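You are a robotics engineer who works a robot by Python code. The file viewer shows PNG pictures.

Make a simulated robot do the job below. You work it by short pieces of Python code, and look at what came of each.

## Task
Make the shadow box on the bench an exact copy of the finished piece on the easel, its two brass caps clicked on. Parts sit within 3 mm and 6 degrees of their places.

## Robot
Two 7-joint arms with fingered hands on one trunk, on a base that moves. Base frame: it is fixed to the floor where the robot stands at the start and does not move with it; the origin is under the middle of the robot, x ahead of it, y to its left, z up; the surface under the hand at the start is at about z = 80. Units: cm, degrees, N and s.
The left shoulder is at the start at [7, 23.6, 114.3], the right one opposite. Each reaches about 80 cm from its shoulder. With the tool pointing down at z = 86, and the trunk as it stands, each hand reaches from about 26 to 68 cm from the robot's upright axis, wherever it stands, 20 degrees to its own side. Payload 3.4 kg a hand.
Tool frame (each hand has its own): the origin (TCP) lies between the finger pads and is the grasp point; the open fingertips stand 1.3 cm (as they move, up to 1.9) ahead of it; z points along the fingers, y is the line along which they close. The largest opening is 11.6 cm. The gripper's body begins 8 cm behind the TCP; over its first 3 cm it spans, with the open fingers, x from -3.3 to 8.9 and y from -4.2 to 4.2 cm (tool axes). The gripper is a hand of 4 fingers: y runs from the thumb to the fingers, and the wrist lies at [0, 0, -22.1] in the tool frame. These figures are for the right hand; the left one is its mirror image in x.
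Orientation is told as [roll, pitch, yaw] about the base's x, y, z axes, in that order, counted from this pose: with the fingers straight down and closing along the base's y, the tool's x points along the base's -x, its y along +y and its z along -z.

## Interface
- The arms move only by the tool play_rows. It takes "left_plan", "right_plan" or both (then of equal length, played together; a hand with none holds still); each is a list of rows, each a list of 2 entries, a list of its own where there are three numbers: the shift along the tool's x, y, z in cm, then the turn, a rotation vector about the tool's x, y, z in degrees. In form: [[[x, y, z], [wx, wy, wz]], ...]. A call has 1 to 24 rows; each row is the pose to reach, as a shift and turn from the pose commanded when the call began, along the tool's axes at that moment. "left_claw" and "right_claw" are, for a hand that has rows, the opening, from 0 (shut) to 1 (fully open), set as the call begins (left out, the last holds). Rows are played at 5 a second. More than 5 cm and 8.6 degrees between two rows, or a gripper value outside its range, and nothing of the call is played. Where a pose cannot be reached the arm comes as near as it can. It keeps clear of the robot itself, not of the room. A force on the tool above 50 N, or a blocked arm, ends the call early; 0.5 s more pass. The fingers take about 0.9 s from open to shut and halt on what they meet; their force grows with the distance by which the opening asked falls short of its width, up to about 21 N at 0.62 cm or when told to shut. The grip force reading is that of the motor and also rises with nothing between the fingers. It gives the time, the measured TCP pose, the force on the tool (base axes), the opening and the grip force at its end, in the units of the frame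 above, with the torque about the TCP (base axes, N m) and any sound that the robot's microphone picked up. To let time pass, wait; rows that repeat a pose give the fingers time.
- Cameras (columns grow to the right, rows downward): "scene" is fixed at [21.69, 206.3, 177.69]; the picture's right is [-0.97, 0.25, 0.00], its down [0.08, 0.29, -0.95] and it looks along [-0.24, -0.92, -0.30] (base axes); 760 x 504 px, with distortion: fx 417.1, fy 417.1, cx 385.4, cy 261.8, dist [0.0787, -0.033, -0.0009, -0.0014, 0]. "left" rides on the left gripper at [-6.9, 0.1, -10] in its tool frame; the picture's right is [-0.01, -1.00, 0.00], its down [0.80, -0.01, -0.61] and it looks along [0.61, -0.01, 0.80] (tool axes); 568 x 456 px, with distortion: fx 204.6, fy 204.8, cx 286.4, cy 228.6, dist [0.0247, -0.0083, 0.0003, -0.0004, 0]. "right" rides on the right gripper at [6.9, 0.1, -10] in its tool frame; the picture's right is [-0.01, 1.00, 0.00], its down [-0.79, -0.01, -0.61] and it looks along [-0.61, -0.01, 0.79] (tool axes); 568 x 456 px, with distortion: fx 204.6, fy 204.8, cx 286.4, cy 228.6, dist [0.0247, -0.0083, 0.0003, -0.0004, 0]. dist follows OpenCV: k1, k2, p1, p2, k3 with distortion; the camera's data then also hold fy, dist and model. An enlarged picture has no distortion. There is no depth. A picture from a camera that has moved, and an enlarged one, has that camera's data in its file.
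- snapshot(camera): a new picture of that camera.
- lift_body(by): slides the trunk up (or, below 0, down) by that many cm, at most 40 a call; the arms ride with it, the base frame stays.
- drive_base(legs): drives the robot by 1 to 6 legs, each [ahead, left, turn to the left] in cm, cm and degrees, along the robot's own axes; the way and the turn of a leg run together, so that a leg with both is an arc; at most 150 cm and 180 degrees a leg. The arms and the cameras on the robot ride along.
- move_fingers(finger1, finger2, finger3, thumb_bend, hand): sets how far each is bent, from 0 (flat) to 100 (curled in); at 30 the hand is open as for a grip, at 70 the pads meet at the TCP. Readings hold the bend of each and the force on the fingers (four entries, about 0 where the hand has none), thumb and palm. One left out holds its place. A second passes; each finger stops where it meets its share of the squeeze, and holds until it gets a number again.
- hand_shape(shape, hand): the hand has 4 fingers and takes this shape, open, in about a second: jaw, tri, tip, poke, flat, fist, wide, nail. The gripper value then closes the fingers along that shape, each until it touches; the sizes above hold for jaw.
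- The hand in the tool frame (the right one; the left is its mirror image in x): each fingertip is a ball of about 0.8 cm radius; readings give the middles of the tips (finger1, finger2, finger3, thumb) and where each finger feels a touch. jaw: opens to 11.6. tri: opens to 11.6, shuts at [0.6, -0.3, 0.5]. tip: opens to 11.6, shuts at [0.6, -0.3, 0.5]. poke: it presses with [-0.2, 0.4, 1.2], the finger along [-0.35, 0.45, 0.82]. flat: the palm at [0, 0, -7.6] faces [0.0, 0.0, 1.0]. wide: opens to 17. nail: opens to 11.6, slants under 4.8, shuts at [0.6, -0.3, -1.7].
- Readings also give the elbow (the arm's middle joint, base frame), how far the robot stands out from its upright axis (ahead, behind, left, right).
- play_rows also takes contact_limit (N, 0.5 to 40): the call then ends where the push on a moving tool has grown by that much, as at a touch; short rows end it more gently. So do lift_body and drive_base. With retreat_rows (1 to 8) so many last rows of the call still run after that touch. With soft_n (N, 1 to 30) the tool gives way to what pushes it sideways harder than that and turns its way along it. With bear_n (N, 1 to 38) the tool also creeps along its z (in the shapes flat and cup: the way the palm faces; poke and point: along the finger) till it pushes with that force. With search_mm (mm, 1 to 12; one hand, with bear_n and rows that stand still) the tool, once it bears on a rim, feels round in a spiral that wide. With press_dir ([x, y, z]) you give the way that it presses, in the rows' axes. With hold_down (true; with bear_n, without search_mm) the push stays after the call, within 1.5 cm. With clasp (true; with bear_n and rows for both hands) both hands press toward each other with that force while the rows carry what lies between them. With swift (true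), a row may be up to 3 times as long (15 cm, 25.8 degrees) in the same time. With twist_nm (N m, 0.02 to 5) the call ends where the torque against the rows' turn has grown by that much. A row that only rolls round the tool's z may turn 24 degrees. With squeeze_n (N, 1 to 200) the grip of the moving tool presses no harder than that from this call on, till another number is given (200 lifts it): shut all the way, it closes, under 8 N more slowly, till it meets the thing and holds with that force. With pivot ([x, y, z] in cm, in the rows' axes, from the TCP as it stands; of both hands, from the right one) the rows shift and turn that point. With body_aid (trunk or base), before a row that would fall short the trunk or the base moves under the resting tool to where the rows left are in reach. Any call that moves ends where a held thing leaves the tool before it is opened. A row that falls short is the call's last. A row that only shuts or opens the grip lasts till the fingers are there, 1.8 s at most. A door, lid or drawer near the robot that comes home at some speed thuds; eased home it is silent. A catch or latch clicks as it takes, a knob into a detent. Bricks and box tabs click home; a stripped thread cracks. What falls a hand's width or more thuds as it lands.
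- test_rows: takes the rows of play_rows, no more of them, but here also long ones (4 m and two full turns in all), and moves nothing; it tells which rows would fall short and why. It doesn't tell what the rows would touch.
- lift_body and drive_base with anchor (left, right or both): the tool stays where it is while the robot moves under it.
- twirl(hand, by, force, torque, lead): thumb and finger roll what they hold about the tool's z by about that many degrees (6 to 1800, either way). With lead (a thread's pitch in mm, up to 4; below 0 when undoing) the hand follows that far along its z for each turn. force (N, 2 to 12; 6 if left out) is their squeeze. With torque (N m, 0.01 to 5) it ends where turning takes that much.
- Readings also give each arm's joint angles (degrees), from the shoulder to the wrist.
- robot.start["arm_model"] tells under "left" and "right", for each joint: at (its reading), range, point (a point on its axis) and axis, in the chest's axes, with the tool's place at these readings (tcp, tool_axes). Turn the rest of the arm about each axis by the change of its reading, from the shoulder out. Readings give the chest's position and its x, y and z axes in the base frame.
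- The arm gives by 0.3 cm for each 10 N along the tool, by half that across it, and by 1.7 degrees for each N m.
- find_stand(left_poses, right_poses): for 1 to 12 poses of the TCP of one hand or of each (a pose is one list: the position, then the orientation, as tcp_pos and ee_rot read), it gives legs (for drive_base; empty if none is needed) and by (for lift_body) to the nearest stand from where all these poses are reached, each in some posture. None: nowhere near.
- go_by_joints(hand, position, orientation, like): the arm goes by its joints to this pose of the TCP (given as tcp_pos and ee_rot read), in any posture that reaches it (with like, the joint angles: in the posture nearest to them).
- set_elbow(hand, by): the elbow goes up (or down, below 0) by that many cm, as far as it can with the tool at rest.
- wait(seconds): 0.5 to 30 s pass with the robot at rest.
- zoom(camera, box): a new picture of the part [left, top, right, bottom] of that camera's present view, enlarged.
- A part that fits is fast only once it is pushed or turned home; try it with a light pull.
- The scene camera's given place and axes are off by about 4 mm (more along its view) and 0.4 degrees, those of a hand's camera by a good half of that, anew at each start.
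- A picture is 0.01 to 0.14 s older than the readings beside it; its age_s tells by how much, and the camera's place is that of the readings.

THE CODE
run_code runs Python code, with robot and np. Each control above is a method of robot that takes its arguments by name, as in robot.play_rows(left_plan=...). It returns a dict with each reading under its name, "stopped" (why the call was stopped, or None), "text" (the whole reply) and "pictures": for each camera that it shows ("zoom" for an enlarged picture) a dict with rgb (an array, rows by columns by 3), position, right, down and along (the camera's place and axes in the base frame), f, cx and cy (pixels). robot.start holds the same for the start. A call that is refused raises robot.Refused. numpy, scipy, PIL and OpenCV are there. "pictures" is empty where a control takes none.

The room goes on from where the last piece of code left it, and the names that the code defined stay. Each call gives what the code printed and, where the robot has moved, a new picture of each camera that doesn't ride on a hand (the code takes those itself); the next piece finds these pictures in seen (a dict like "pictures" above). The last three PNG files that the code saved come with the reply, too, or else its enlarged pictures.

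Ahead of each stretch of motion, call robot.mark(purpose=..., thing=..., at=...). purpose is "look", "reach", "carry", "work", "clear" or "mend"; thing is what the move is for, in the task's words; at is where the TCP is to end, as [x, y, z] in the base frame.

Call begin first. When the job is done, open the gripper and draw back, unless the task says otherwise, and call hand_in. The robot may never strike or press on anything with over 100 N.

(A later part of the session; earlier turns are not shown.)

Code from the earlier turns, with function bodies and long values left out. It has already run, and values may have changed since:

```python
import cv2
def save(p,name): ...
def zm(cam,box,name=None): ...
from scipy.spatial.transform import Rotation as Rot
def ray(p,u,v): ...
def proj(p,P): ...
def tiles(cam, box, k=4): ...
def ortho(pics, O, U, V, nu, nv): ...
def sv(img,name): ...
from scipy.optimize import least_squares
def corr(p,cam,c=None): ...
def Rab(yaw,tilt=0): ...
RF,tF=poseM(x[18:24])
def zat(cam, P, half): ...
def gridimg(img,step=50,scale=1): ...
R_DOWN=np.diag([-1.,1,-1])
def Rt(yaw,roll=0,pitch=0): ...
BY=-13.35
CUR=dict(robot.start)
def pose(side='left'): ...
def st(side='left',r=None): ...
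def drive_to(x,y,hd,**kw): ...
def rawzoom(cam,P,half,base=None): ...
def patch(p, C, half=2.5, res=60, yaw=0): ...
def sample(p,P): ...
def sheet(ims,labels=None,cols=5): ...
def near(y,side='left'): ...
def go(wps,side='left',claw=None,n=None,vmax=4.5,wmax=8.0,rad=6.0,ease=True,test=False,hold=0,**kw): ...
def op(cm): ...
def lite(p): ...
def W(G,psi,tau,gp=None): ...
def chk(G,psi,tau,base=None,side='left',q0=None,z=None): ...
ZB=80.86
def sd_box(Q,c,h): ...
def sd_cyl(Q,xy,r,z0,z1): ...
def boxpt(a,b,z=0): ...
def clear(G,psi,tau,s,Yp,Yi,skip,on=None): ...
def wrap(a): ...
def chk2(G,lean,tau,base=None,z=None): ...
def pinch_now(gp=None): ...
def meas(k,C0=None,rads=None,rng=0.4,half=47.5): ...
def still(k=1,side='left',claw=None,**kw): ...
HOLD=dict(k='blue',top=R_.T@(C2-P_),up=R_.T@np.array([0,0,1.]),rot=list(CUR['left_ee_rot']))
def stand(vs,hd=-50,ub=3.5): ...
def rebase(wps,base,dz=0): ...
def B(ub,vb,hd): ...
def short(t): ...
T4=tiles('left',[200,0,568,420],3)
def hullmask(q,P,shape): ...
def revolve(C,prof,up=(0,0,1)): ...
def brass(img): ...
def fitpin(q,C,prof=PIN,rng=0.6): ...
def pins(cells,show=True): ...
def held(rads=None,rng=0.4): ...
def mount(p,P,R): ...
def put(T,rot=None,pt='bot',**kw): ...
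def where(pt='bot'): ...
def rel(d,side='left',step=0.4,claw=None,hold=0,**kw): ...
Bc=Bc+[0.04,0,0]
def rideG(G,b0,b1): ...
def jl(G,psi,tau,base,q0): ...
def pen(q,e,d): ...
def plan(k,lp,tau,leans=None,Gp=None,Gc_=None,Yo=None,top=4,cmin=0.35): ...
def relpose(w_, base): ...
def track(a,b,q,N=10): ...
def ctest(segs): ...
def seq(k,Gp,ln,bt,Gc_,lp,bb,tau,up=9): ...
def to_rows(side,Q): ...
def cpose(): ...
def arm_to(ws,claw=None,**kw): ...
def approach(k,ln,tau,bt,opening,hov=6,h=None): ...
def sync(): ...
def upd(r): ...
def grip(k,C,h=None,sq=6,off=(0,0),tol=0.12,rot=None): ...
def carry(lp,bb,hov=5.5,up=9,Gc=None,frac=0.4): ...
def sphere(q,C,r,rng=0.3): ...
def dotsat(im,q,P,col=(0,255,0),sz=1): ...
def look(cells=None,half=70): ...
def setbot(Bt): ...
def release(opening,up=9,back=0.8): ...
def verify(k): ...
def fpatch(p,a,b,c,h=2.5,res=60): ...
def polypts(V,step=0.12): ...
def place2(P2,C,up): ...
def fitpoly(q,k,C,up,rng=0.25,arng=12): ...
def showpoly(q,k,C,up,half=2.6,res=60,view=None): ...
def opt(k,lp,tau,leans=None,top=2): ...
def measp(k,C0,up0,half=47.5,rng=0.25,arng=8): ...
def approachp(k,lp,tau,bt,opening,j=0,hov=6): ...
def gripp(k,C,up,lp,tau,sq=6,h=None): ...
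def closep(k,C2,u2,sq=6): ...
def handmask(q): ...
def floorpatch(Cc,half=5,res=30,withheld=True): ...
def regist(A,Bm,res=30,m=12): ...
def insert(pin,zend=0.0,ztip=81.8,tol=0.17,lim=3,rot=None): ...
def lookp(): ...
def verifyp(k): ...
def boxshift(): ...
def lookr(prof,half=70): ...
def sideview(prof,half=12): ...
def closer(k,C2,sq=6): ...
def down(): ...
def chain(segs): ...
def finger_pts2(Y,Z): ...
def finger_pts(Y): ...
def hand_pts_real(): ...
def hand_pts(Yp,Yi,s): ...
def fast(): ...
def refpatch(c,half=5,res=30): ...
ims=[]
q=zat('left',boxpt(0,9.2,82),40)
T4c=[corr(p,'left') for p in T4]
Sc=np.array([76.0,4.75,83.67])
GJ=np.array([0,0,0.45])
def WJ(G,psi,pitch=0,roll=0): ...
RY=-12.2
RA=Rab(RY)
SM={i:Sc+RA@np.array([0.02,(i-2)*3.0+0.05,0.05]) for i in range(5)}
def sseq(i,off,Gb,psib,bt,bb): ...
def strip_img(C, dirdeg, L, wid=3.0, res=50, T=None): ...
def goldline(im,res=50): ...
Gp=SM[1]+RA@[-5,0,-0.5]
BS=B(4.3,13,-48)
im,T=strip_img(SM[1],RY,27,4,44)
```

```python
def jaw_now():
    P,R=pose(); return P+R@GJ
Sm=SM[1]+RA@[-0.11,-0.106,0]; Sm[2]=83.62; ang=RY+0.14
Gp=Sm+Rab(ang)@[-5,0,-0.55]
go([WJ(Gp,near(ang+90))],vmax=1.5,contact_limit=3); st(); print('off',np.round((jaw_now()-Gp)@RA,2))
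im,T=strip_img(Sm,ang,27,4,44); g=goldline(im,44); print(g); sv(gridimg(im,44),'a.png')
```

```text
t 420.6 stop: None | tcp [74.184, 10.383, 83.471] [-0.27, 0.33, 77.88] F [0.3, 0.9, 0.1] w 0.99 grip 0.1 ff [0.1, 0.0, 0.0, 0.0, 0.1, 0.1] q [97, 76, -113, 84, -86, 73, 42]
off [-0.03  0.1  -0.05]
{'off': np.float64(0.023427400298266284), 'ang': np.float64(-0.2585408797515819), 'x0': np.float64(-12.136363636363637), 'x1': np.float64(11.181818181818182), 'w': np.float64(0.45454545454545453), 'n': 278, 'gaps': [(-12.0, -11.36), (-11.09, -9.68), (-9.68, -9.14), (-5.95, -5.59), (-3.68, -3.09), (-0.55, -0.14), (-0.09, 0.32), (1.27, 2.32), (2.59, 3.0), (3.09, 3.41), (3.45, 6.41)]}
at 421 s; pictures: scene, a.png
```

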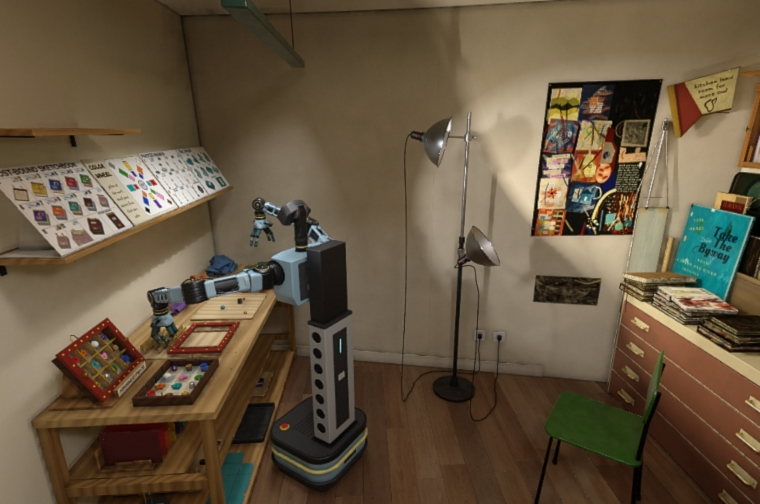

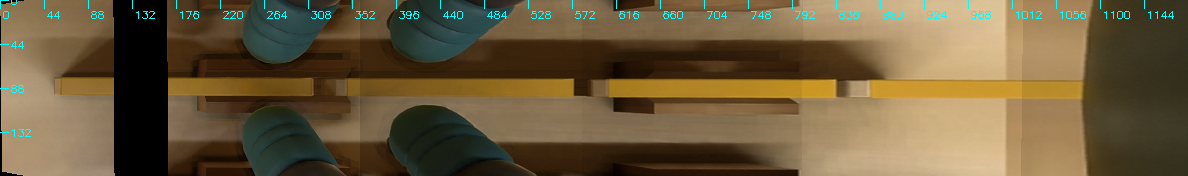

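```python
def strip_img(C,dirdeg,L,wid=3.0,res=50,T=None):
    if T is None:
        T=[corr(zm('left',[284-62,float(v),284+62,float(v)+99.5]),'left') for v in (0,85,170,255)]
    R=Rab(dirdeg); return ortho(T,np.array(C)+R@np.array([-L/2,wid/2,0]),R[:,0]/res,-R[:,1]/res,int(L*res),int(wid*res)),T
def grabstrip(Sm,ang,L,sq=14):
    still(1,claw=0,squeeze_n=sq); st(); print(CUR['left_fingertips'])
    im,T=strip_img(Sm,ang,L+2.4,4,44); g=goldline(im,44); P,R=pose(); Ra=Rab(ang+g['ang']); M=Sm+Rab(ang)[:,1]*g['off']
    HOLD.clear(); HOLD.update(k='strip',mid=R.T@(M-P),ax=R.T@Ra,rot=list(CUR['left_ee_rot']),L=L); print('moved',round(g['off'],2),round(g['ang'],2)); return im
def strippose(M,dirdeg,tilt=0):
    # tool pose that puts the strip's top middle at M, its axes as Rab(dirdeg); tilt>0 lowers the camera end
    Rw=Rab(dirdeg)@Rot.from_euler('y',-tilt,degrees=True).as_matrix(); R=Rw@HOLD['ax'].T; P=np.array(M)-R@HOLD['mid']; e=Rot.from_matrix(R@R_DOWN).as_euler('xyz',degrees=True)
    return (*P,e[2],e[0],e[1])
def stripnow():
    P,R=pose(); return P+R@HOLD['mid'],R@HOLD['ax']
im=grabstrip(Sm+RA[:,0]*0.05,ang,24.6)
Mt=boxpt(0,3,ZB+2.8)
robot.mark(purpose='carry',thing='long divider strip',at=np.round(strippose(Mt,BY)[:3],1).tolist())
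rel([0,0,3.0],step=1.0,contact_limit=8); st()
if not CUR['stopped']:
    M0,_=stripnow()
    r=arm_to([strippose(M0+[-2,0,3.5],ang),strippose(boxpt(22,8,ZB+9.5),BY),strippose(Mt+[0,0,6.5],BY),strippose(Mt+[0,0,4.0],BY)],rad=5,vmax=4); st()
M,Ax=stripnow(); im,T=strip_img(M,BY,27,4,44); print(goldline(im,44)); im2,_=strip_img([*Mt[:2],83.85],BY,27,4,44,T)
sv(np.vstack([gridimg(im,44),gridimg(im2,44)]),'a.png'); save(robot.snapshot(camera='left')['pictures']['left'],'l.png'); print(np.round((M-Mt)@Rab(BY),2))
```

```text
t 421.6 stop: None | tcp [74.165, 10.385, 83.46] [-0.26, 0.33, 77.82] F [-0.2, 0.2, -0.3] w 0.1 grip 14.1 ff [11.8, 13.1, 12.2, 0.0, 12.6, 0.0] q [97, 76, -113, 84, -86, 73, 42]
[[-1.96, 0.69, 0.34], [1.92, 0.67, 0.41], [1.88, -0.75, 0.45], [-1.94, -0.69, 0.44]]
moved 0.09 -0.21
t 423.3 stop: None | tcp [74.243, 10.343, 86.639] [-0.35, 0.32, 77.84] F [-0.3, 0.1, -0.6] w 0.11 grip 14.0 ff [12.4, 13.1, 12.9, 0.0, 12.6, 0.0] q [100, 77, -111, 85, -87, 78, 43]
t 426.4 stop: None | tcp [66.7, 48.677, 87.674] [-0.01, 0.45, 76.91] F [0.3, 0.7, -0.7] w 0.11 grip 13.4 ff [12.1, 12.7, 12.7, 0.1, 12.4, 0.1] q [105, 130, -100, 86, -99, 91, -8]
{'off': np.float64(0.033217801688507215), 'ang': np.float64(0.5984648479450962), 'x0': np.float64(-12.181818181818182), 'x1': np.float64(11.181818181818182), 'w': np.float64(0.4318181818181818), 'n': 422, 'gaps': [(-7.14, -6.45), (-6.45, -5.59), (-5.59, -4.45), (-0.41, 0.36), (5.5, 6.36)]}
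[0.06 0.01 4.18]
at 426 s; pictures: scene, a.png, l.png
```

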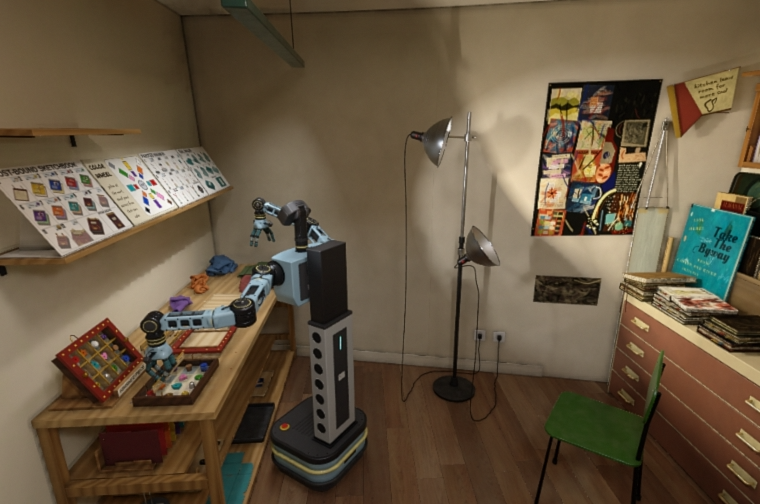

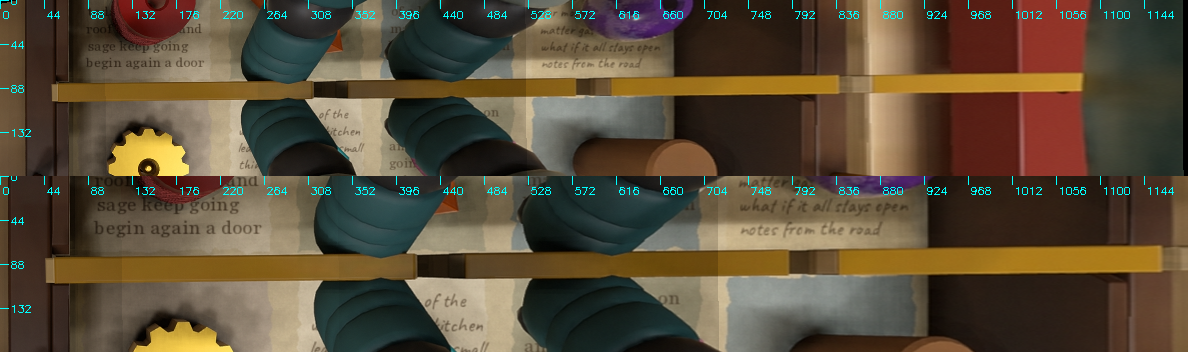

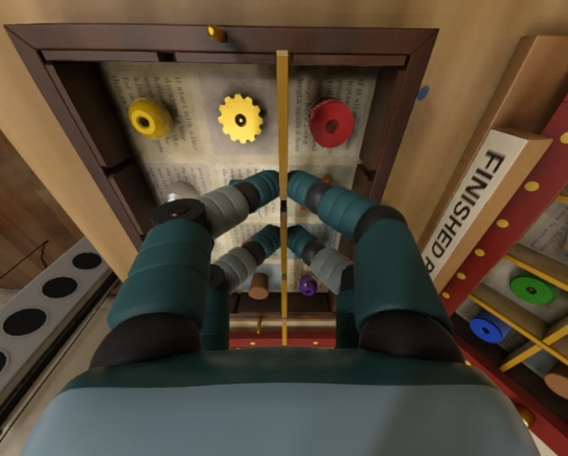

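```python
BM=dict(Ao=13.33,Bo=10.33,H=3.05)
def box_edges(Ao,Bo,H):
    P=[];N=[];G=[]
    for s in np.arange(-12.8,12.9,0.4):
        for sg in(1,-1): P.append((s,sg*Bo,H)); N.append((0,sg,0)); G.append(0)
    for s in np.arange(-9.8,9.9,0.4):
        for sg in(1,-1): P.append((sg*Ao,s,H)); N.append((sg,0,0)); G.append(0)
    for s in np.arange(-11.6,11.7,0.4):
        if min(abs(s-k) for k in(-6,0,6))>0.5:
            for sg in(1,-1): P.append((s,sg*9,0)); N.append((0,sg,0)); G.append(1)
    for s in np.arange(-8.6,8.7,0.4):
        if min(abs(s-k) for k in(-3,3))>0.5:
            for sg in(1,-1): P.append((sg*12,s,0)); N.append((sg,0,0)); G.append(1)
    return np.array(P,float),np.array(N,float),np.array(G)
def edge_obs(T,Wp,Wn,rng=0.35,sign=None,minc=10):
    # for each model point the strongest brightness step along its normal
    out=[]; ts=np.arange(-rng,rng+1e-6,0.01)
    for i,(p_,n_) in enumerate(zip(Wp,Wn)):
        best=None
        for q in T:
            if (p_-q['position'])@q['along']<3: continue
            u,v=proj(q,p_); m=min(u,v,568-u,456-v)
            if m>14 and (best is None or m>best[0]): best=(m,q)
        if best is None: continue
        q=best[1]
        if '_m' not in q: q['_m']=handmask(q)
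        u,v=proj(q,p_).astype(int)
        if q['_m'][v,u]: continue
        prof=sample(q,(p_+ts[:,None]*n_)[None])[0].mean(1); g=np.convolve(np.gradient(np.log(prof+10)),np.ones(5)/5,'same')[3:-3]*(sign[i] if sign is not None else 1)
        j=g.argmax()
        if g[j]>0.02 and 1<j<len(g)-2: out.append((i,q,*proj(q,p_+ts[j+3]*n_)))
    return out
def fitbox(T,free=False,floor_only=False,verbose=True):
    P0,N0,G=box_edges(**BM); R0=Rab(BY); O=np.array([Bc[0],Bc[1],ZB]); Wp=P0@R0.T+O; Wn=N0@R0.T; cam=T[0]['position']
    vis=(G==0)&(((Wp-cam)*Wn).sum(1)>0.5)|(G==1)&(((Wp-cam)*Wn).sum(1)>1.0)
    # floor edges hidden behind tall parts are dropped by the robust fit
    idx=np.nonzero(vis)[0]; ob=edge_obs(T,Wp[idx],Wn[idx],sign=np.where(G[idx]==0,1,-1)); ii=np.array([idx[o[0]] for o in ob]); rays=np.array([ray(o[1],o[2],o[3])[1] for o in ob])
    def f(x):
        P,N,_=box_edges(*(x[4:7] if free else BM.values())); R=Rab(BY+x[3]); Wq=P[ii]@R.T+O+x[:3]; Nq=N[ii]@R.T
        X=cam+rays*((Wq[:,2]-cam[2])/rays[:,2])[:,None]; return np.r_[((X-Wq)*Nq).sum(1),x[2]*0.1]
    s=least_squares(f,np.r_[np.zeros(4),list(BM.values())] if free else np.zeros(4),loss='cauchy',f_scale=0.03); x=s.x
    if verbose: print('box fit',np.round(x,3),'inliers',int((np.abs(s.fun)<0.05).sum()),'of',len(s.fun),[int(((np.abs(s.fun[:-1])<0.05)&(np.abs(N0[ii]-v).sum(1)<.1)).sum()) for v in([1,0,0],[-1,0,0],[0,1,0],[0,-1,0])])
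    return O+x[:3],BY+x[3],x
def boxtiles(): return [corr(p,'left') for p in tiles('left',[0,0,568,345],3)]
TB=boxtiles(); O_,Y_,x=fitbox(TB,True); O_,Y_,x=fitbox(TB)
def bpt(a,b,z): return O_+Rab(Y_)@np.array([a,b,z])
im=ortho(TB,bpt(-14.5,11.5,BM['H']),Rab(Y_)[:,0]/36,-Rab(Y_)[:,1]/36,29*36,23*36).copy()
for a,b in ((BM['Ao'],BM['Bo']),(12.4,9.4)):
    for p_ in polypts([(a,b),(a,-b),(-a,-b),(-a,b)],0.5)[0]: cv2.circle(im,(int(round((p_[0]+14.5)*36)),int(round((11.5-p_[1])*36))),0,(0,255,0),1)
sv(im,'a.png')
```

```text
box fit [ 7.0000e-03 -5.1000e-02 -1.1000e-01  1.0800e-01  1.3386e+01  1.0409e+01
  2.9480e+00] inliers 146 of 164 [16, 49, 36, 44]
box fit [ 0.032 -0.014 -0.107  0.107] inliers 137 of 164 [7, 49, 36, 44]
at 426 s; pictures: a.png
```

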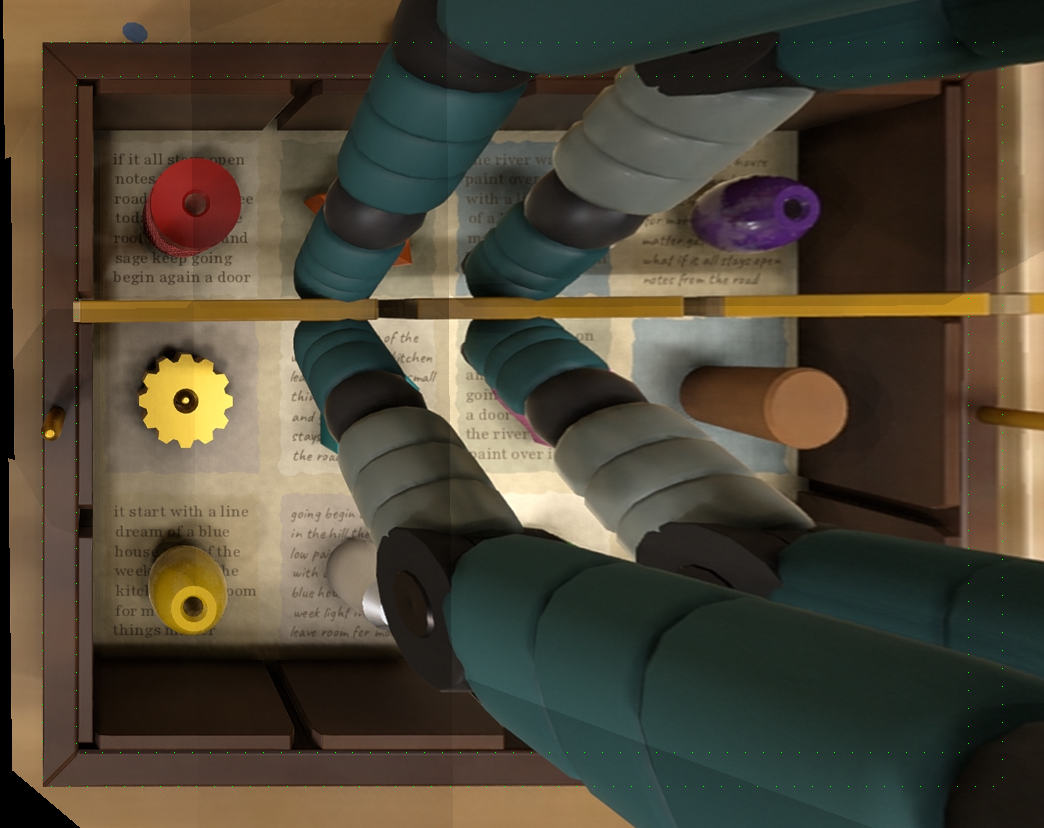

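```python
BM=dict(Ao=13.4,Bo=10.4,H=2.98)
def strip_in_hand(dirdeg,endpx=None,show=None):
    # refresh the strip's line and near end in the tool frame; dirdeg = Rab angle with the camera at -a
    L=HOLD['L']; M,Ax=stripnow(); d0=np.degrees(np.arctan2(Ax[1,1],Ax[0,1])); im,T=strip_img(M,d0,L+2.4,4,50); g=goldline(im,50)
    Ra=Rab(d0+g['ang']); M2=M+Rab(d0)[:,1]*g['off']
    ts=np.arange(-0.5,0.5,0.01); E0=M2-Ra[:,0]*L/2+[0,0,-Ax[2,0]*L/2]; q=T[0]
    pr=np.mean([sample(q,(E0+Ra[:,1]*b+ts[:,None]*Ra[:,0])[None])[0] for b in(-.1,0,.1)],0); gr=np.gradient(np.log(pr.mean(1)+10)); de=ts[gr.argmax()]
    P,R=pose(); M2=M2+Ra[:,0]*de; HOLD['mid']=R.T@(M2-P); HOLD['ax']=R.T@Rot.from_euler('z',g['ang'],degrees=True).as_matrix()@Ax
    print('in hand: line',round(g['off'],2),round(g['ang'],2),'end',round(de,2),'n',g['n']); return T
def slot_err(a,b,turn):
    # turn: 0 long strip, +-90 short strip
    global O_,Y_,TB
    TB=boxtiles(); O_,Y_,x=fitbox(TB); M,Ax=stripnow(); Rs=Rab(Y_+turn); Mt=bpt(a,b,2.8); L=HOLD['L']
    e0=(M-Ax[:,0]*L/2-Ax[:,2]*2.8-(Mt-Rs[:,0]*L/2-[0,0,2.8]))@Rs; e1=(M+Ax[:,0]*L/2-Ax[:,2]*2.8-(Mt+Rs[:,0]*L/2-[0,0,2.8]))@Rs
    print('near foot (along, across, up)',np.round(e0,2),'far foot',np.round(e1,2)); return Mt,e0,e1
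def endpic(turn):
    M,Ax=stripnow(); L=HOLD['L']; E=M-Ax[:,0]*L/2; q=zat('left',E,30); F=M+Ax[:,0]*L/2; q2=zat('left',[F[0],F[1],83.8],30)
    sv(np.hstack([q['rgb'][60:400,100:470],q2['rgb'][60:400,100:470]]),'a.png')
def nearW(w_): return (*w_[:3],near(w_[3]),*w_[4:])
T=strip_in_hand(BY); Mt,e0,e1=slot_err(0,3,0)
go([nearW(strippose(Mt+[0,0,3.3],Y_,0.4))],vmax=1.0); st()
T=strip_in_hand(BY); Mt,e0,e1=slot_err(0,3,0); endpic(0)
```

```text
in hand: line 0.03 0.42 end -0.04 n 481
box fit [ 0.007 -0.068 -0.129  0.119] inliers 138 of 167 [11, 49, 36, 41]
near foot (along, across, up) [-0.04 -0.09  4.29] far foot [-0.04  0.11  4.34]
t 427.3 stop: None | tcp [66.783, 48.721, 86.538] [-0.45, 0.47, 76.33] F [-0.6, 0.6, -0.3] w 0.11 grip 14.5 ff [12.1, 12.8, 12.7, 0.0, 12.4, 0.0] q [105, 130, -101, 86, -99, 89, -9]
in hand: line 0.0 0.01 end 0.0 n 474
box fit [ 0.071  0.016 -0.2    0.038] inliers 124 of 159 [1, 46, 33, 43]
near foot (along, across, up) [-0.01  0.01  3.22] far foot [-0.01  0.    3.28]
at 427 s; pictures: scene, a.png
```

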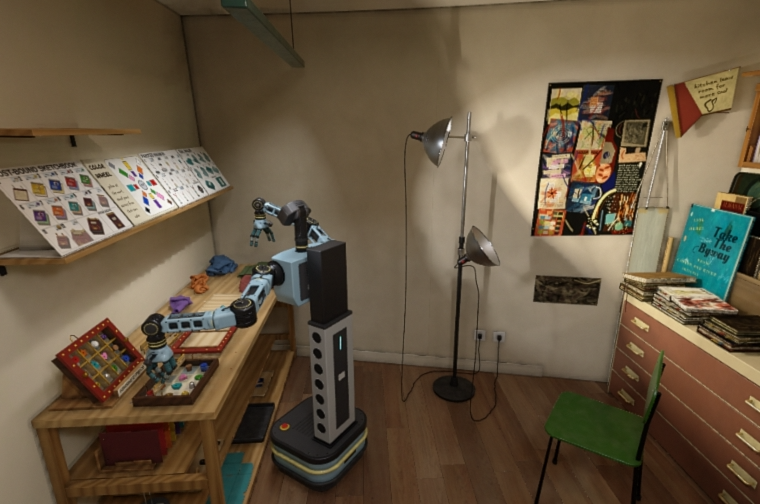

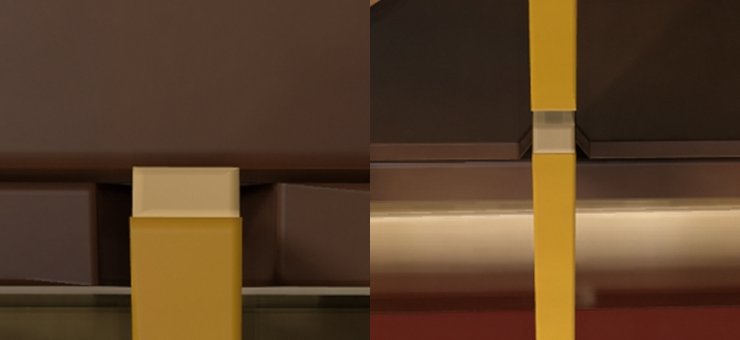

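```python
rel([0,0,-3.1],step=0.3,contact_limit=3.5); st(); print(CUR['left_torque'])
Mt,e0,e1=slot_err(0,3,0); h0=zat('scene',Mt,50); sv(h0['rgb'],'a.png')
```

```text
t 430.0 stop: None | tcp [66.715, 48.697, 83.492] [-0.48, 0.42, 76.36] F [-0.5, -0.3, 0.4] w 0.11 grip 13.9 ff [12.0, 13.0, 12.7, 0.1, 12.3, 0.0] q [107, 130, -107, 85, -100, 85, -9]
[-0.03, -0.02, 0.0]
box fit [ 0.056 -0.036 -0.136  0.077] inliers 99 of 111 [4, 23, 32, 39]
near foot (along, across, up) [-0.02 -0.04  0.12] far foot [-0.02 -0.05  0.16]
at 430 s; pictures: scene, a.png
```

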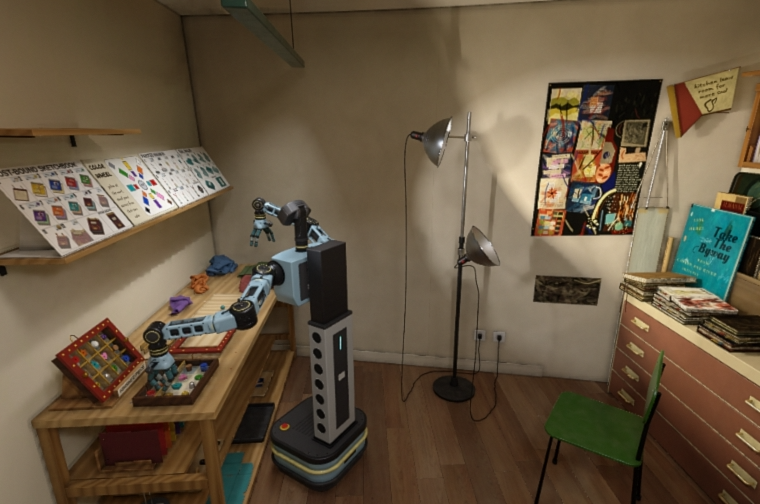

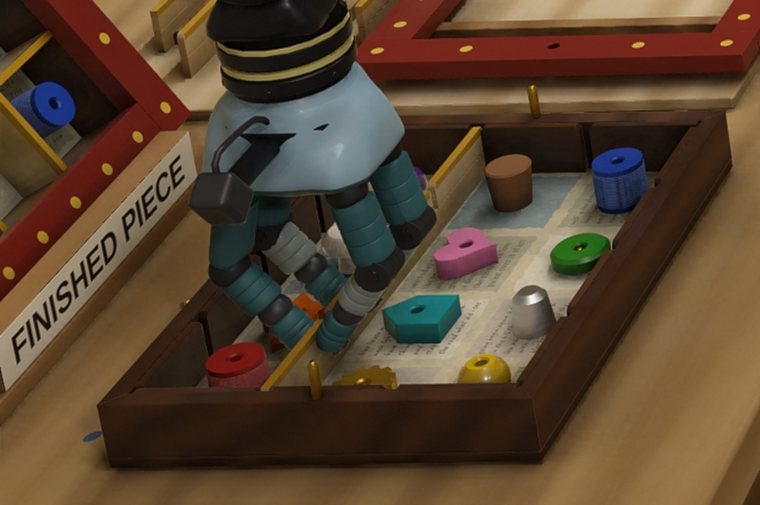

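```python
def letgo_and_hover(i,off,L,name,opening=1.05,hov=4.0):
    G=jaw_now(); e=list(CUR['left_ee_rot']); robot.mark(purpose='clear',thing=HOLD.get('name','long divider strip'),at=(np.array(CUR['left_tcp_pos'])+[0,0,5]).round(1).tolist())
    still(1,claw=op(0.95)); st()
    Gp=SM[i]+RA@[-off,-0.08,-0.55]; robot.mark(purpose='reach',thing=name,at=np.round(WJ(Gp,RY+90)[:3],1).tolist())
    r=arm_to([WJ(G+[0,0,6.5],e[2]),WJ(boxpt(22,7,90.5),(wrap(e[2]-RY-90)*0.3+RY+90)),WJ(Gp+[0,0,hov+2],RY+90),WJ(Gp+[0,0,hov],RY+90)],rad=3); st()
    return see_strip(i,L)
def see_strip(i,L):
    S0=SM[i].copy(); S0[2]=83.62; im,T=strip_img(S0,RY,L+2.4,4,44); g=goldline(im,44); print({k:(round(float(v),2) if k!='gaps' else None) for k,v in g.items()}); sv(gridimg(im,44),'a.png')
    return S0+RA@[-0.08,g['off'],0],RY+g['ang']
def seatpic(name='b.png'):
    h0=zat('scene',boxpt(0,0,82.5),48); sv(h0['rgb'],name)
Sm,ang=letgo_and_hover(3,5,24.6,'long divider strip'); seatpic(); boxshift()
```

```text
t 431.1 stop: None | tcp [66.729, 48.696, 83.502] [-0.51, 0.42, 76.36] F [-1.0, 0.3, 0.2] w 0.96 grip 0.1 ff [0.0, 0.0, 0.1, 0.0, 0.1, 0.0] q [107, 130, -107, 85, -100, 85, -9]
t 434.4 stop: None | tcp [79.951, 8.894, 87.51] [0.13, 0.0, 77.49] F [0.4, -0.7, 0.8] w 1.03 grip 0.0 ff [0.1, 0.0, 0.0, 0.1, 0.0, 0.1] q [97, 64, -110, 62, -81, 80, 31]
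{'off': 0.03, 'ang': -0.09, 'x0': -12.14, 'x1': 12.05, 'w': 0.45, 'n': 313.0, 'gaps': None}
box shift (px of 0.5 mm) 0 -1 0.98
at 434 s; pictures: scene, a.png, b.png
```

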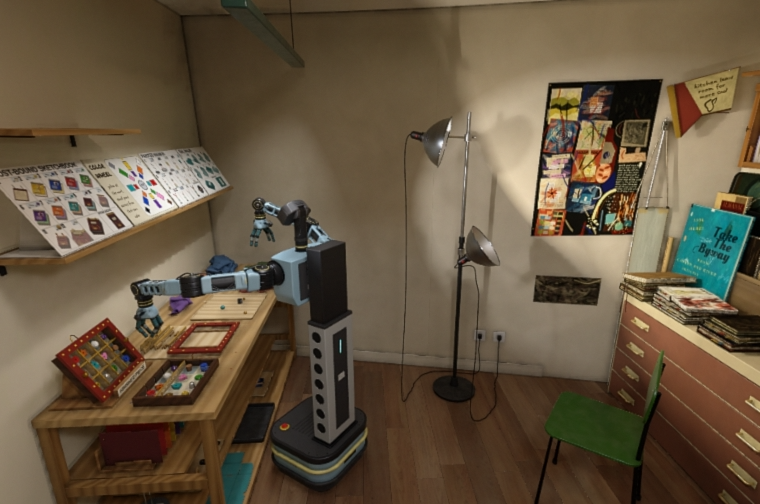

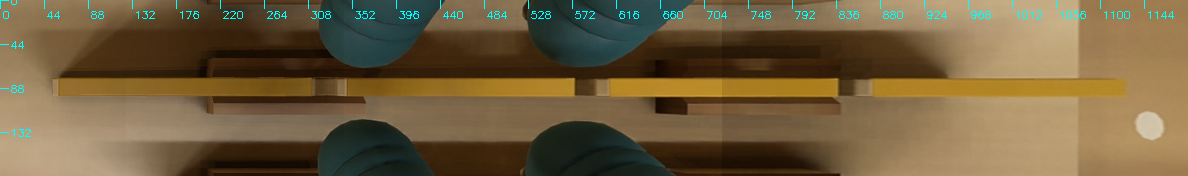

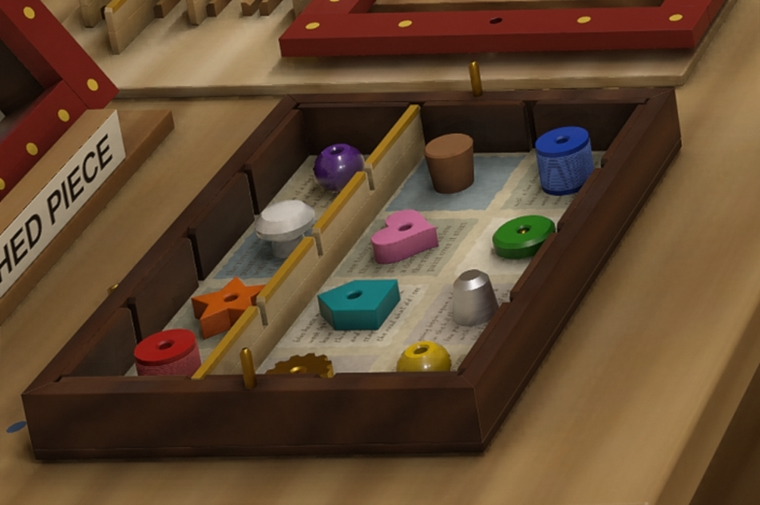

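```python
def take_strip(Sm,ang,off,L,name,a,b,turn,depth=0.55):
    Gp=Sm+Rab(ang)@[-off,0,-depth]
    go([WJ(Gp,near(ang+90))],vmax=1.5,contact_limit=3); st(); d=(jaw_now()-Gp)@RA; print('off',np.round(d,2))
    if CUR['stopped'] or abs(d[1])>0.3: return False
    grabstrip(Sm+[0,0,0],ang,L); HOLD['name']=name
    if min(np.array(CUR['left_finger forces'])[[0,1,2,4]])<6: return False
    Mt=boxpt(a,b,ZB+2.7)
    robot.mark(purpose='carry',thing=name,at=np.round(strippose(Mt,BY+turn)[:3],1).tolist())
    rel([0,0,3.0],step=1.0,contact_limit=8); st()
    if CUR['stopped']: return False
    M0,_=stripnow(); strip_in_hand(BY)
    r=arm_to([strippose(M0+[-3,0,3.5],ang),strippose(boxpt(22,6,ZB+9.5),BY+turn*0.45),strippose(Mt+[0,0,6.8],BY+turn),strippose(Mt+[0,0,4.2],BY+turn)],rad=5,vmax=4); st()
    return r is not None and not CUR['stopped']
def align(a,b,turn,h=3.3):
    strip_in_hand(BY); Mt,e0,e1=slot_err(a,b,turn)
    go([nearW(strippose(Mt+[0,0,h],Y_+turn,0.4))],vmax=1.0,contact_limit=3); st()
    strip_in_hand(BY); Mt,e0,e1=slot_err(a,b,turn); endpic(turn); return Mt,e0,e1
ok=take_strip(Sm+RA[:,0]*0.05,ang,5,24.6,'long divider strip',0,-3,0)
if ok: Mt,e0,e1=align(0,-3,0)
```

```text
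t 436.5 stop: None | tcp [80.045, 9.065, 83.56] [0.18, -0.0, 77.92] F [0.0, 0.0, -0.5] w 1.03 grip 0.0 ff [0.1, 0.1, 0.0, 0.0, 0.0, 0.1] q [92, 63, -110, 60, -80, 74, 30]
off [-0.06 -0.05  0.04]
t 437.6 stop: None | tcp [80.062, 9.065, 83.549] [0.15, -0.01, 77.95] F [-0.4, -0.1, 0.2] w 0.27 grip 14.9 ff [12.5, 12.8, 12.9, 0.1, 12.4, 0.1] q [92, 63, -110, 60, -80, 74, 31]
[[-1.94, 0.67, 0.36], [1.9, 0.66, 0.4], [1.95, -0.72, 0.38], [-1.88, -0.7, 0.32]]
moved -0.05 -0.11
t 439.2 stop: None | tcp [79.926, 9.077, 86.54] [-0.01, 0.0, 77.92] F [-0.5, -0.4, -0.5] w 0.26 grip 14.4 ff [12.4, 12.9, 13.1, 0.0, 12.3, 0.0] q [95, 64, -109, 62, -81, 78, 32]
in hand: line -0.01 0.05 end 0.06 n 515
t 442.7 stop: None | tcp [61.055, 50.095, 87.77] [-0.11, 0.08, 76.94] F [-0.6, -0.1, 0.5] w 0.26 grip 13.8 ff [11.9, 12.7, 12.7, 0.0, 11.8, 0.1] q [100, 142, -97, 98, -98, 90, -9]
in hand: line 0.01 0.04 end -0.18 n 459
box fit [ 0.072 -0.074 -0.084  0.023] inliers 128 of 158 [5, 50, 52, 20]
near foot (along, across, up) [-0.21  0.06  4.25] far foot [-0.21  0.06  4.29]
t 443.7 stop: None | tcp [60.991, 49.857, 86.65] [0.62, 0.58, 77.02] F [-0.1, 0.0, 0.3] w 0.25 grip 14.0 ff [11.6, 12.8, 12.9, 0.0, 11.5, 0.0] q [100, 141, -99, 97, -98, 89, -9]
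in hand: line -0.01 -0.14 end 0.0 n 459
box fit [ 0.129 -0.112 -0.168  0.079] inliers 129 of 162 [7, 47, 53, 21]
near foot (along, across, up) [ 0.04 -0.02  3.15] far foot [ 0.04 -0.07  3.41]
at 444 s; pictures: scene, a.png
```

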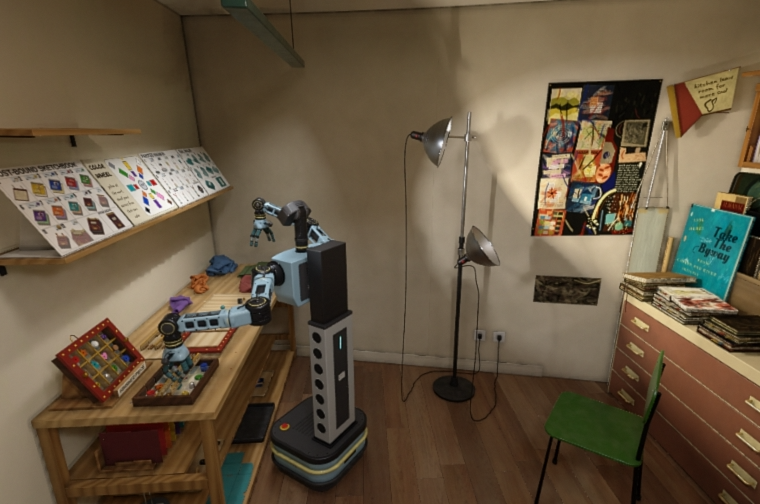

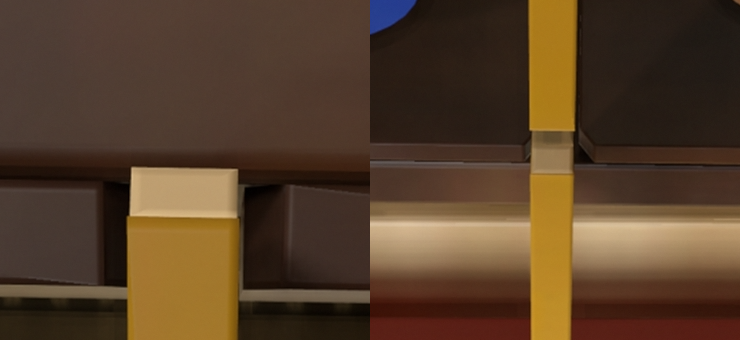

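```python
rel([0,0,-3.0],step=0.3,contact_limit=3.5); st(); print(CUR['left_torque'])
Mt,e0,e1=slot_err(0,-3,0); seatpic('a.png')
```

```text
t 446.2 stop: None | tcp [60.925, 49.958, 83.57] [0.54, 0.5, 77.0] F [0.5, -0.5, -0.3] w 0.25 grip 13.7 ff [11.5, 12.7, 13.0, 0.1, 11.5, 0.0] q [103, 141, -104, 96, -100, 86, -9]
[-0.01, -0.02, 0.0]
box fit [ 0.054 -0.023 -0.236  0.099] inliers 52 of 70 [0, 14, 18, 19]
near foot (along, across, up) [ 0.02 -0.    0.15] far foot [ 0.02 -0.07  0.37]
at 446 s; pictures: scene, a.png
```

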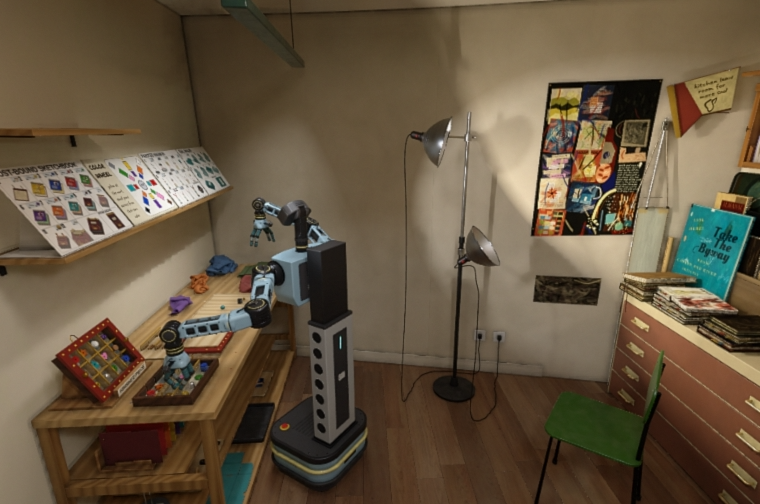

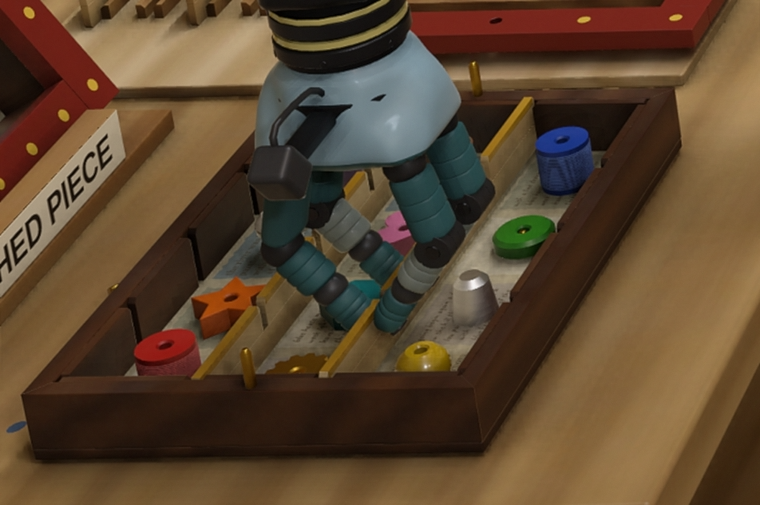

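```python
Sm,ang=letgo_and_hover(0,3,18.6,'short divider strip',hov=3.0); seatpic()
Tf=[corr(p,'left') for p in tiles('left',[150,30,330,340],4)]
im=ortho(Tf,np.array([Sm[0],Sm[1],82.8])+Rab(ang)@np.array([-10,1.5,0]),Rab(ang)[:,0]/56,-Rab(ang)[:,1]/56,20*56,5*56); sv(gridimg(im,28),'c.png'); print((Sm-tF)@RF)
```

```text
t 447.4 stop: None | tcp [60.908, 49.966, 83.571] [0.52, 0.51, 77.0] F [0.9, 0.6, 0.3] w 0.96 grip 0.0 ff [0.0, 0.0, 0.0, 0.1, 0.0, 0.0] q [103, 141, -104, 96, -100, 86, -9]
t 450.6 stop: None | tcp [70.721, 8.93, 86.682] [-0.07, 0.02, 77.62] F [0.1, 0.5, 0.5] w 0.87 grip 0.2 ff [0.1, 0.0, 0.0, 0.1, 0.1, 0.1] q [96, 79, -106, 94, -90, 80, 50]
{'off': -0.01, 'ang': -0.07, 'x0': -9.45, 'x1': 9.23, 'w': 0.45, 'n': 227.0, 'gaps': None}
[ 0.02684731 12.81712959  0.78772494]
at 451 s; pictures: scene, a.png, b.png, c.png
```

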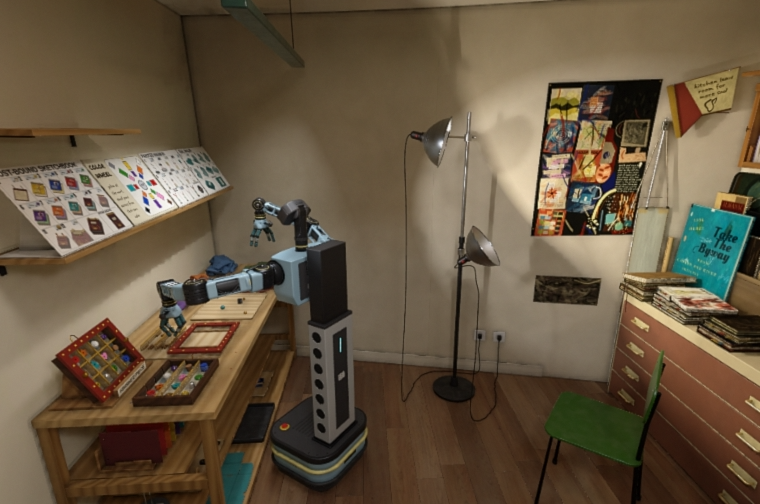

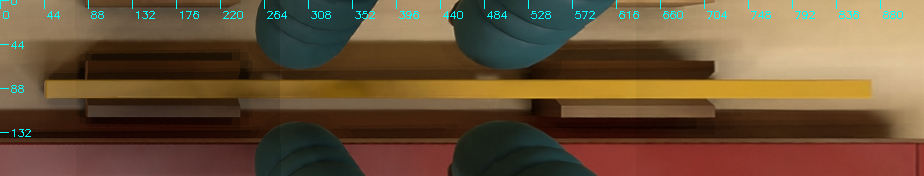

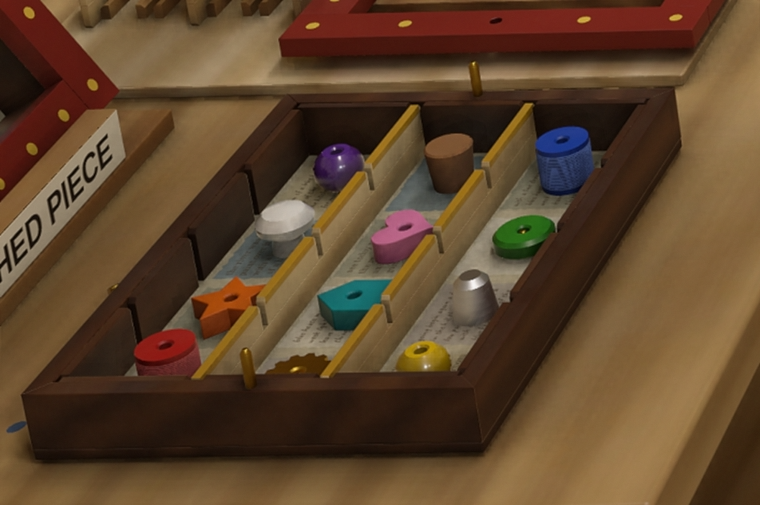

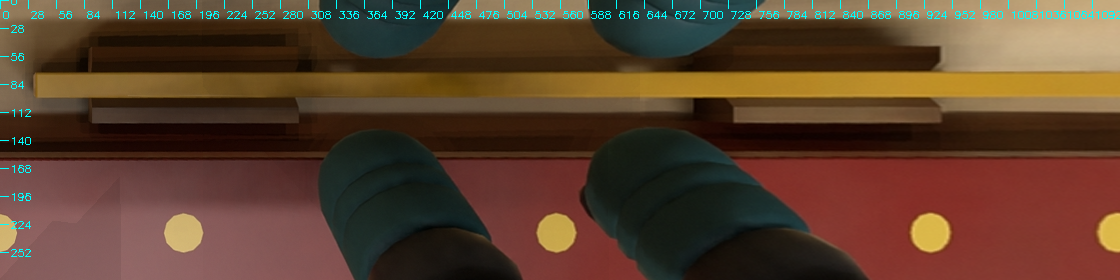

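```python
Gp=Sm+Rab(ang)@[-3,0.1,-0.5]
go([WJ(Gp+[0,0,0.9],near(ang+90)),WJ(Gp,near(ang+90))],vmax=0.8,claw=op(0.55),contact_limit=3.5,rad=0.3); st(); print(np.round((jaw_now()-Sm)@RA,2),CUR['left_fingertips'])
im,T=strip_img(Sm,ang,21,4,54); print(goldline(im,54)); sv(gridimg(im,54),'a.png')
def sidepic(name='b.png',half=20):
    h0=zat('scene',jaw_now(),half); sv(h0['rgb'][60:440,100:660],name)
sidepic()
```

```text
t 452.8 stop: stopped in row 6 (left hand): the force on the tool changed by as much as was asked; the commanded pose now lies on the row's line, as far along as the tool got | tcp [70.955, 8.942, 83.848] [-0.27, 0.07, 77.73] F [1.1, 0.7, 0.4] w 0.44 grip 0.0 ff [0.5, 0.6, 0.1, 0.0, 0.1, 0.1] q [92, 78, -106, 92, -90, 75, 50]
[-2.97  0.15 -0.22] [[-1.98, 1.09, 0.51], [1.95, 1.05, 0.43], [1.94, -1.14, 0.36], [-1.92, -1.07, 0.55]]
{'off': np.float64(0.12721926267593683), 'ang': np.float64(0.010247663848279211), 'x0': np.float64(-9.277777777777779), 'x1': np.float64(9.61111111111111), 'w': np.float64(0.46296296296296297), 'n': 396, 'gaps': [(-4.28, -1.72), (-0.94, 0.06), (0.46, 1.02)]}
at 453 s; pictures: scene, a.png, b.png
```

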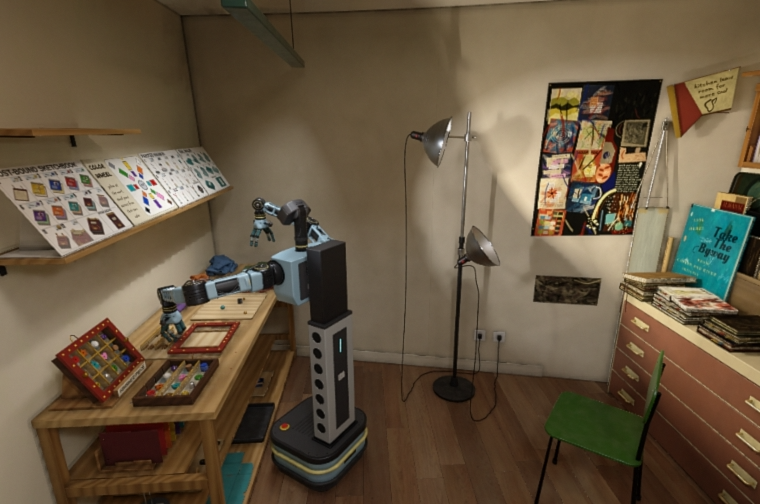

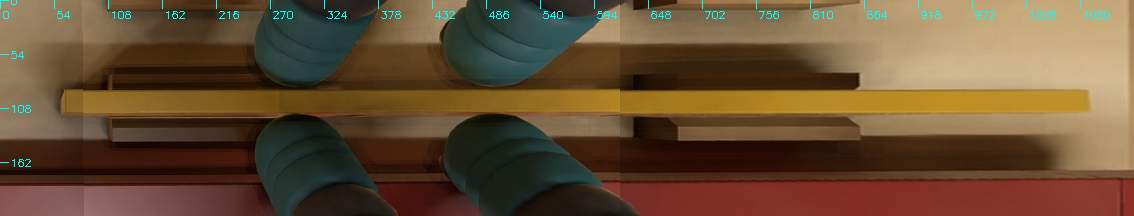

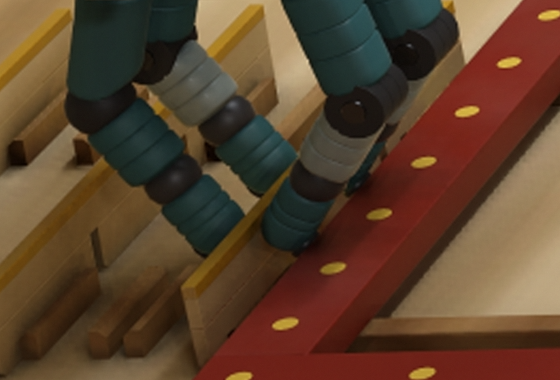

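```python
Sm0=Sm+[0,0,0.13]+RA[:,0]*0.1
im=grabstrip(Sm0,ang,18.6); HOLD['name']='short divider strip'
Mt=boxpt(-6,0,ZB+2.7)
robot.mark(purpose='carry',thing='short divider strip',at=np.round(strippose(Mt,BY+90)[:3],1).tolist())
rel([0,0,3.0],step=1.0,contact_limit=8); st(); print(CUR['left_fingertips'])
M,Ax=stripnow(); im,T=strip_img(M,ang,21,4,54); print(goldline(im,54)); sv(gridimg(im,54),'a.png'); sidepic(half=30)
```

```text
t 454.1 stop: None | tcp [70.919, 8.933, 83.848] [-0.26, 0.07, 77.69] F [1.4, 0.5, -0.7] w 0.0 grip 13.9 ff [13.2, 12.6, 12.6, 0.1, 13.2, 0.0] q [92, 78, -106, 92, -90, 75, 50]
[[-1.95, 0.84, 0.51], [1.86, 0.71, 0.47], [1.9, -0.72, 0.34], [-1.88, -0.57, 0.41]]
moved 0.05 0.08
t 455.8 stop: None | tcp [70.92, 9.06, 86.788] [-0.2, 0.06, 77.52] F [-0.9, 0.6, 0.3] w 0.0 grip 14.3 ff [13.2, 12.9, 13.0, 0.0, 13.3, 0.0] q [94, 79, -104, 94, -90, 80, 50]
[[-1.95, 0.84, 0.51], [1.86, 0.71, 0.47], [1.9, -0.72, 0.34], [-1.88, -0.57, 0.41]]
{'off': np.float64(0.006315848564237638), 'ang': np.float64(-0.02870832512543811), 'x0': np.float64(-9.38888888888889), 'x1': np.float64(9.38888888888889), 'w': np.float64(0.4074074074074074), 'n': 364, 'gaps': [(-9.39, -7.39), (-7.2, -6.69), (-5.35, -3.83), (-1.61, -0.72)]}
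at 456 s; pictures: scene, a.png, b.png
```

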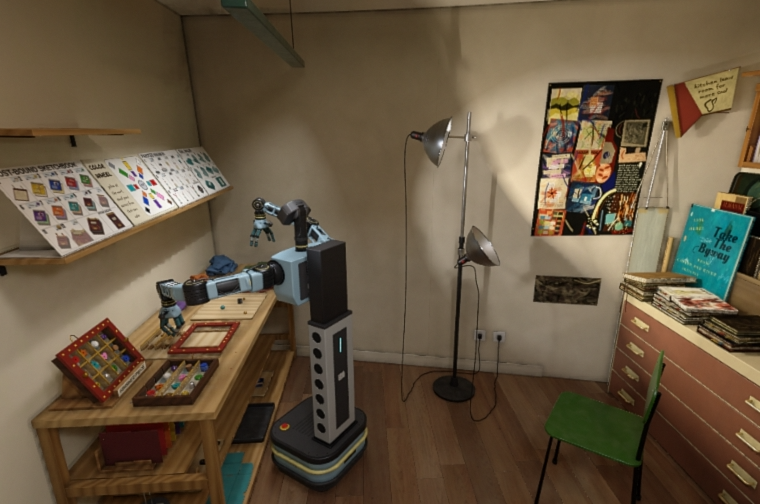

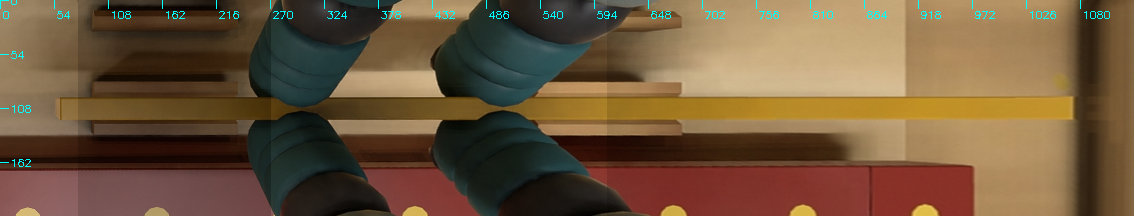

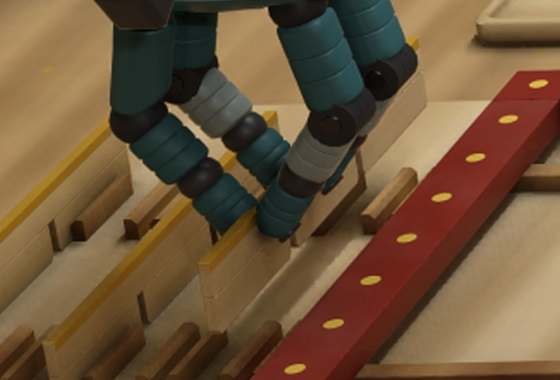

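```python
def ends_fix():
    # set the strip's height in the hand from its apparent length
    M,Ax=stripnow(); d0=np.degrees(np.arctan2(Ax[1,1],Ax[0,1])); im,T=strip_img(M,d0,22,2,50); g=goldline(im,50); print('apparent length',round(g['x1']-g['x0'],2),'ends',round(g['x0'],2),round(g['x1'],2))
P,R=pose(); HOLD['mid']=HOLD['mid']+R.T@np.array([0,0,0.08])
strip_in_hand(BY); ends_fix(); M0,_=stripnow(); turn=90
r=arm_to([strippose(M0+[-3,0,3.0],ang),strippose(boxpt(22,4,ZB+9.5),BY+turn*0.45),strippose(Mt+[0,0,6.8],BY+turn),strippose(Mt+[0,0,4.2],BY+turn)],rad=5,vmax=3.6,wmax=7); st(); print(CUR['left_fingertips'])
if r is not None and not CUR['stopped']:
    ends_fix(); Mt,e0,e1=align(-6,0,90); sidepic(half=40)
```

```text
in hand: line 0.01 0.05 end -0.07 n 349
apparent length 18.64 ends -9.32 9.32
t 459.6 stop: None | tcp [60.739, 50.808, 88.168] [-0.49, -0.19, 166.75] F [0.4, -0.4, 0.2] w 0.0 grip 14.0 ff [12.8, 12.7, 12.8, 0.0, 12.8, 0.0] q [99, 142, -97, 97, -98, 90, 80]
[[-1.95, 0.84, 0.51], [1.86, 0.71, 0.47], [1.9, -0.72, 0.34], [-1.88, -0.57, 0.41]]
apparent length 18.2 ends -9.0 9.2
in hand: line -0.0 0.04 end -0.1 n 351
box fit [-0.131 -0.109 -0.054 -0.037] inliers 94 of 103 [43, 29, 21, 0]
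near foot (along, across, up) [-0.35 -0.24  4.57] far foot [-0.35 -0.12  4.49]
t 460.7 stop: None | tcp [61.155, 51.077, 86.723] [-0.31, 0.6, 166.34] F [-0.1, 0.2, -0.2] w 0.0 grip 14.0 ff [12.8, 12.7, 12.8, 0.0, 12.8, 0.0] q [100, 141, -99, 96, -98, 87, 79]
in hand: line 0.0 -0.06 end -0.01 n 359
box fit [-0.06   0.023 -0.139  0.13 ] inliers 121 of 129 [36, 29, 5, 50]
near foot (along, across, up) [-0.    0.05  3.12] far foot [-0.   -0.04  3.3 ]
at 461 s; pictures: scene, a.png, b.png
```

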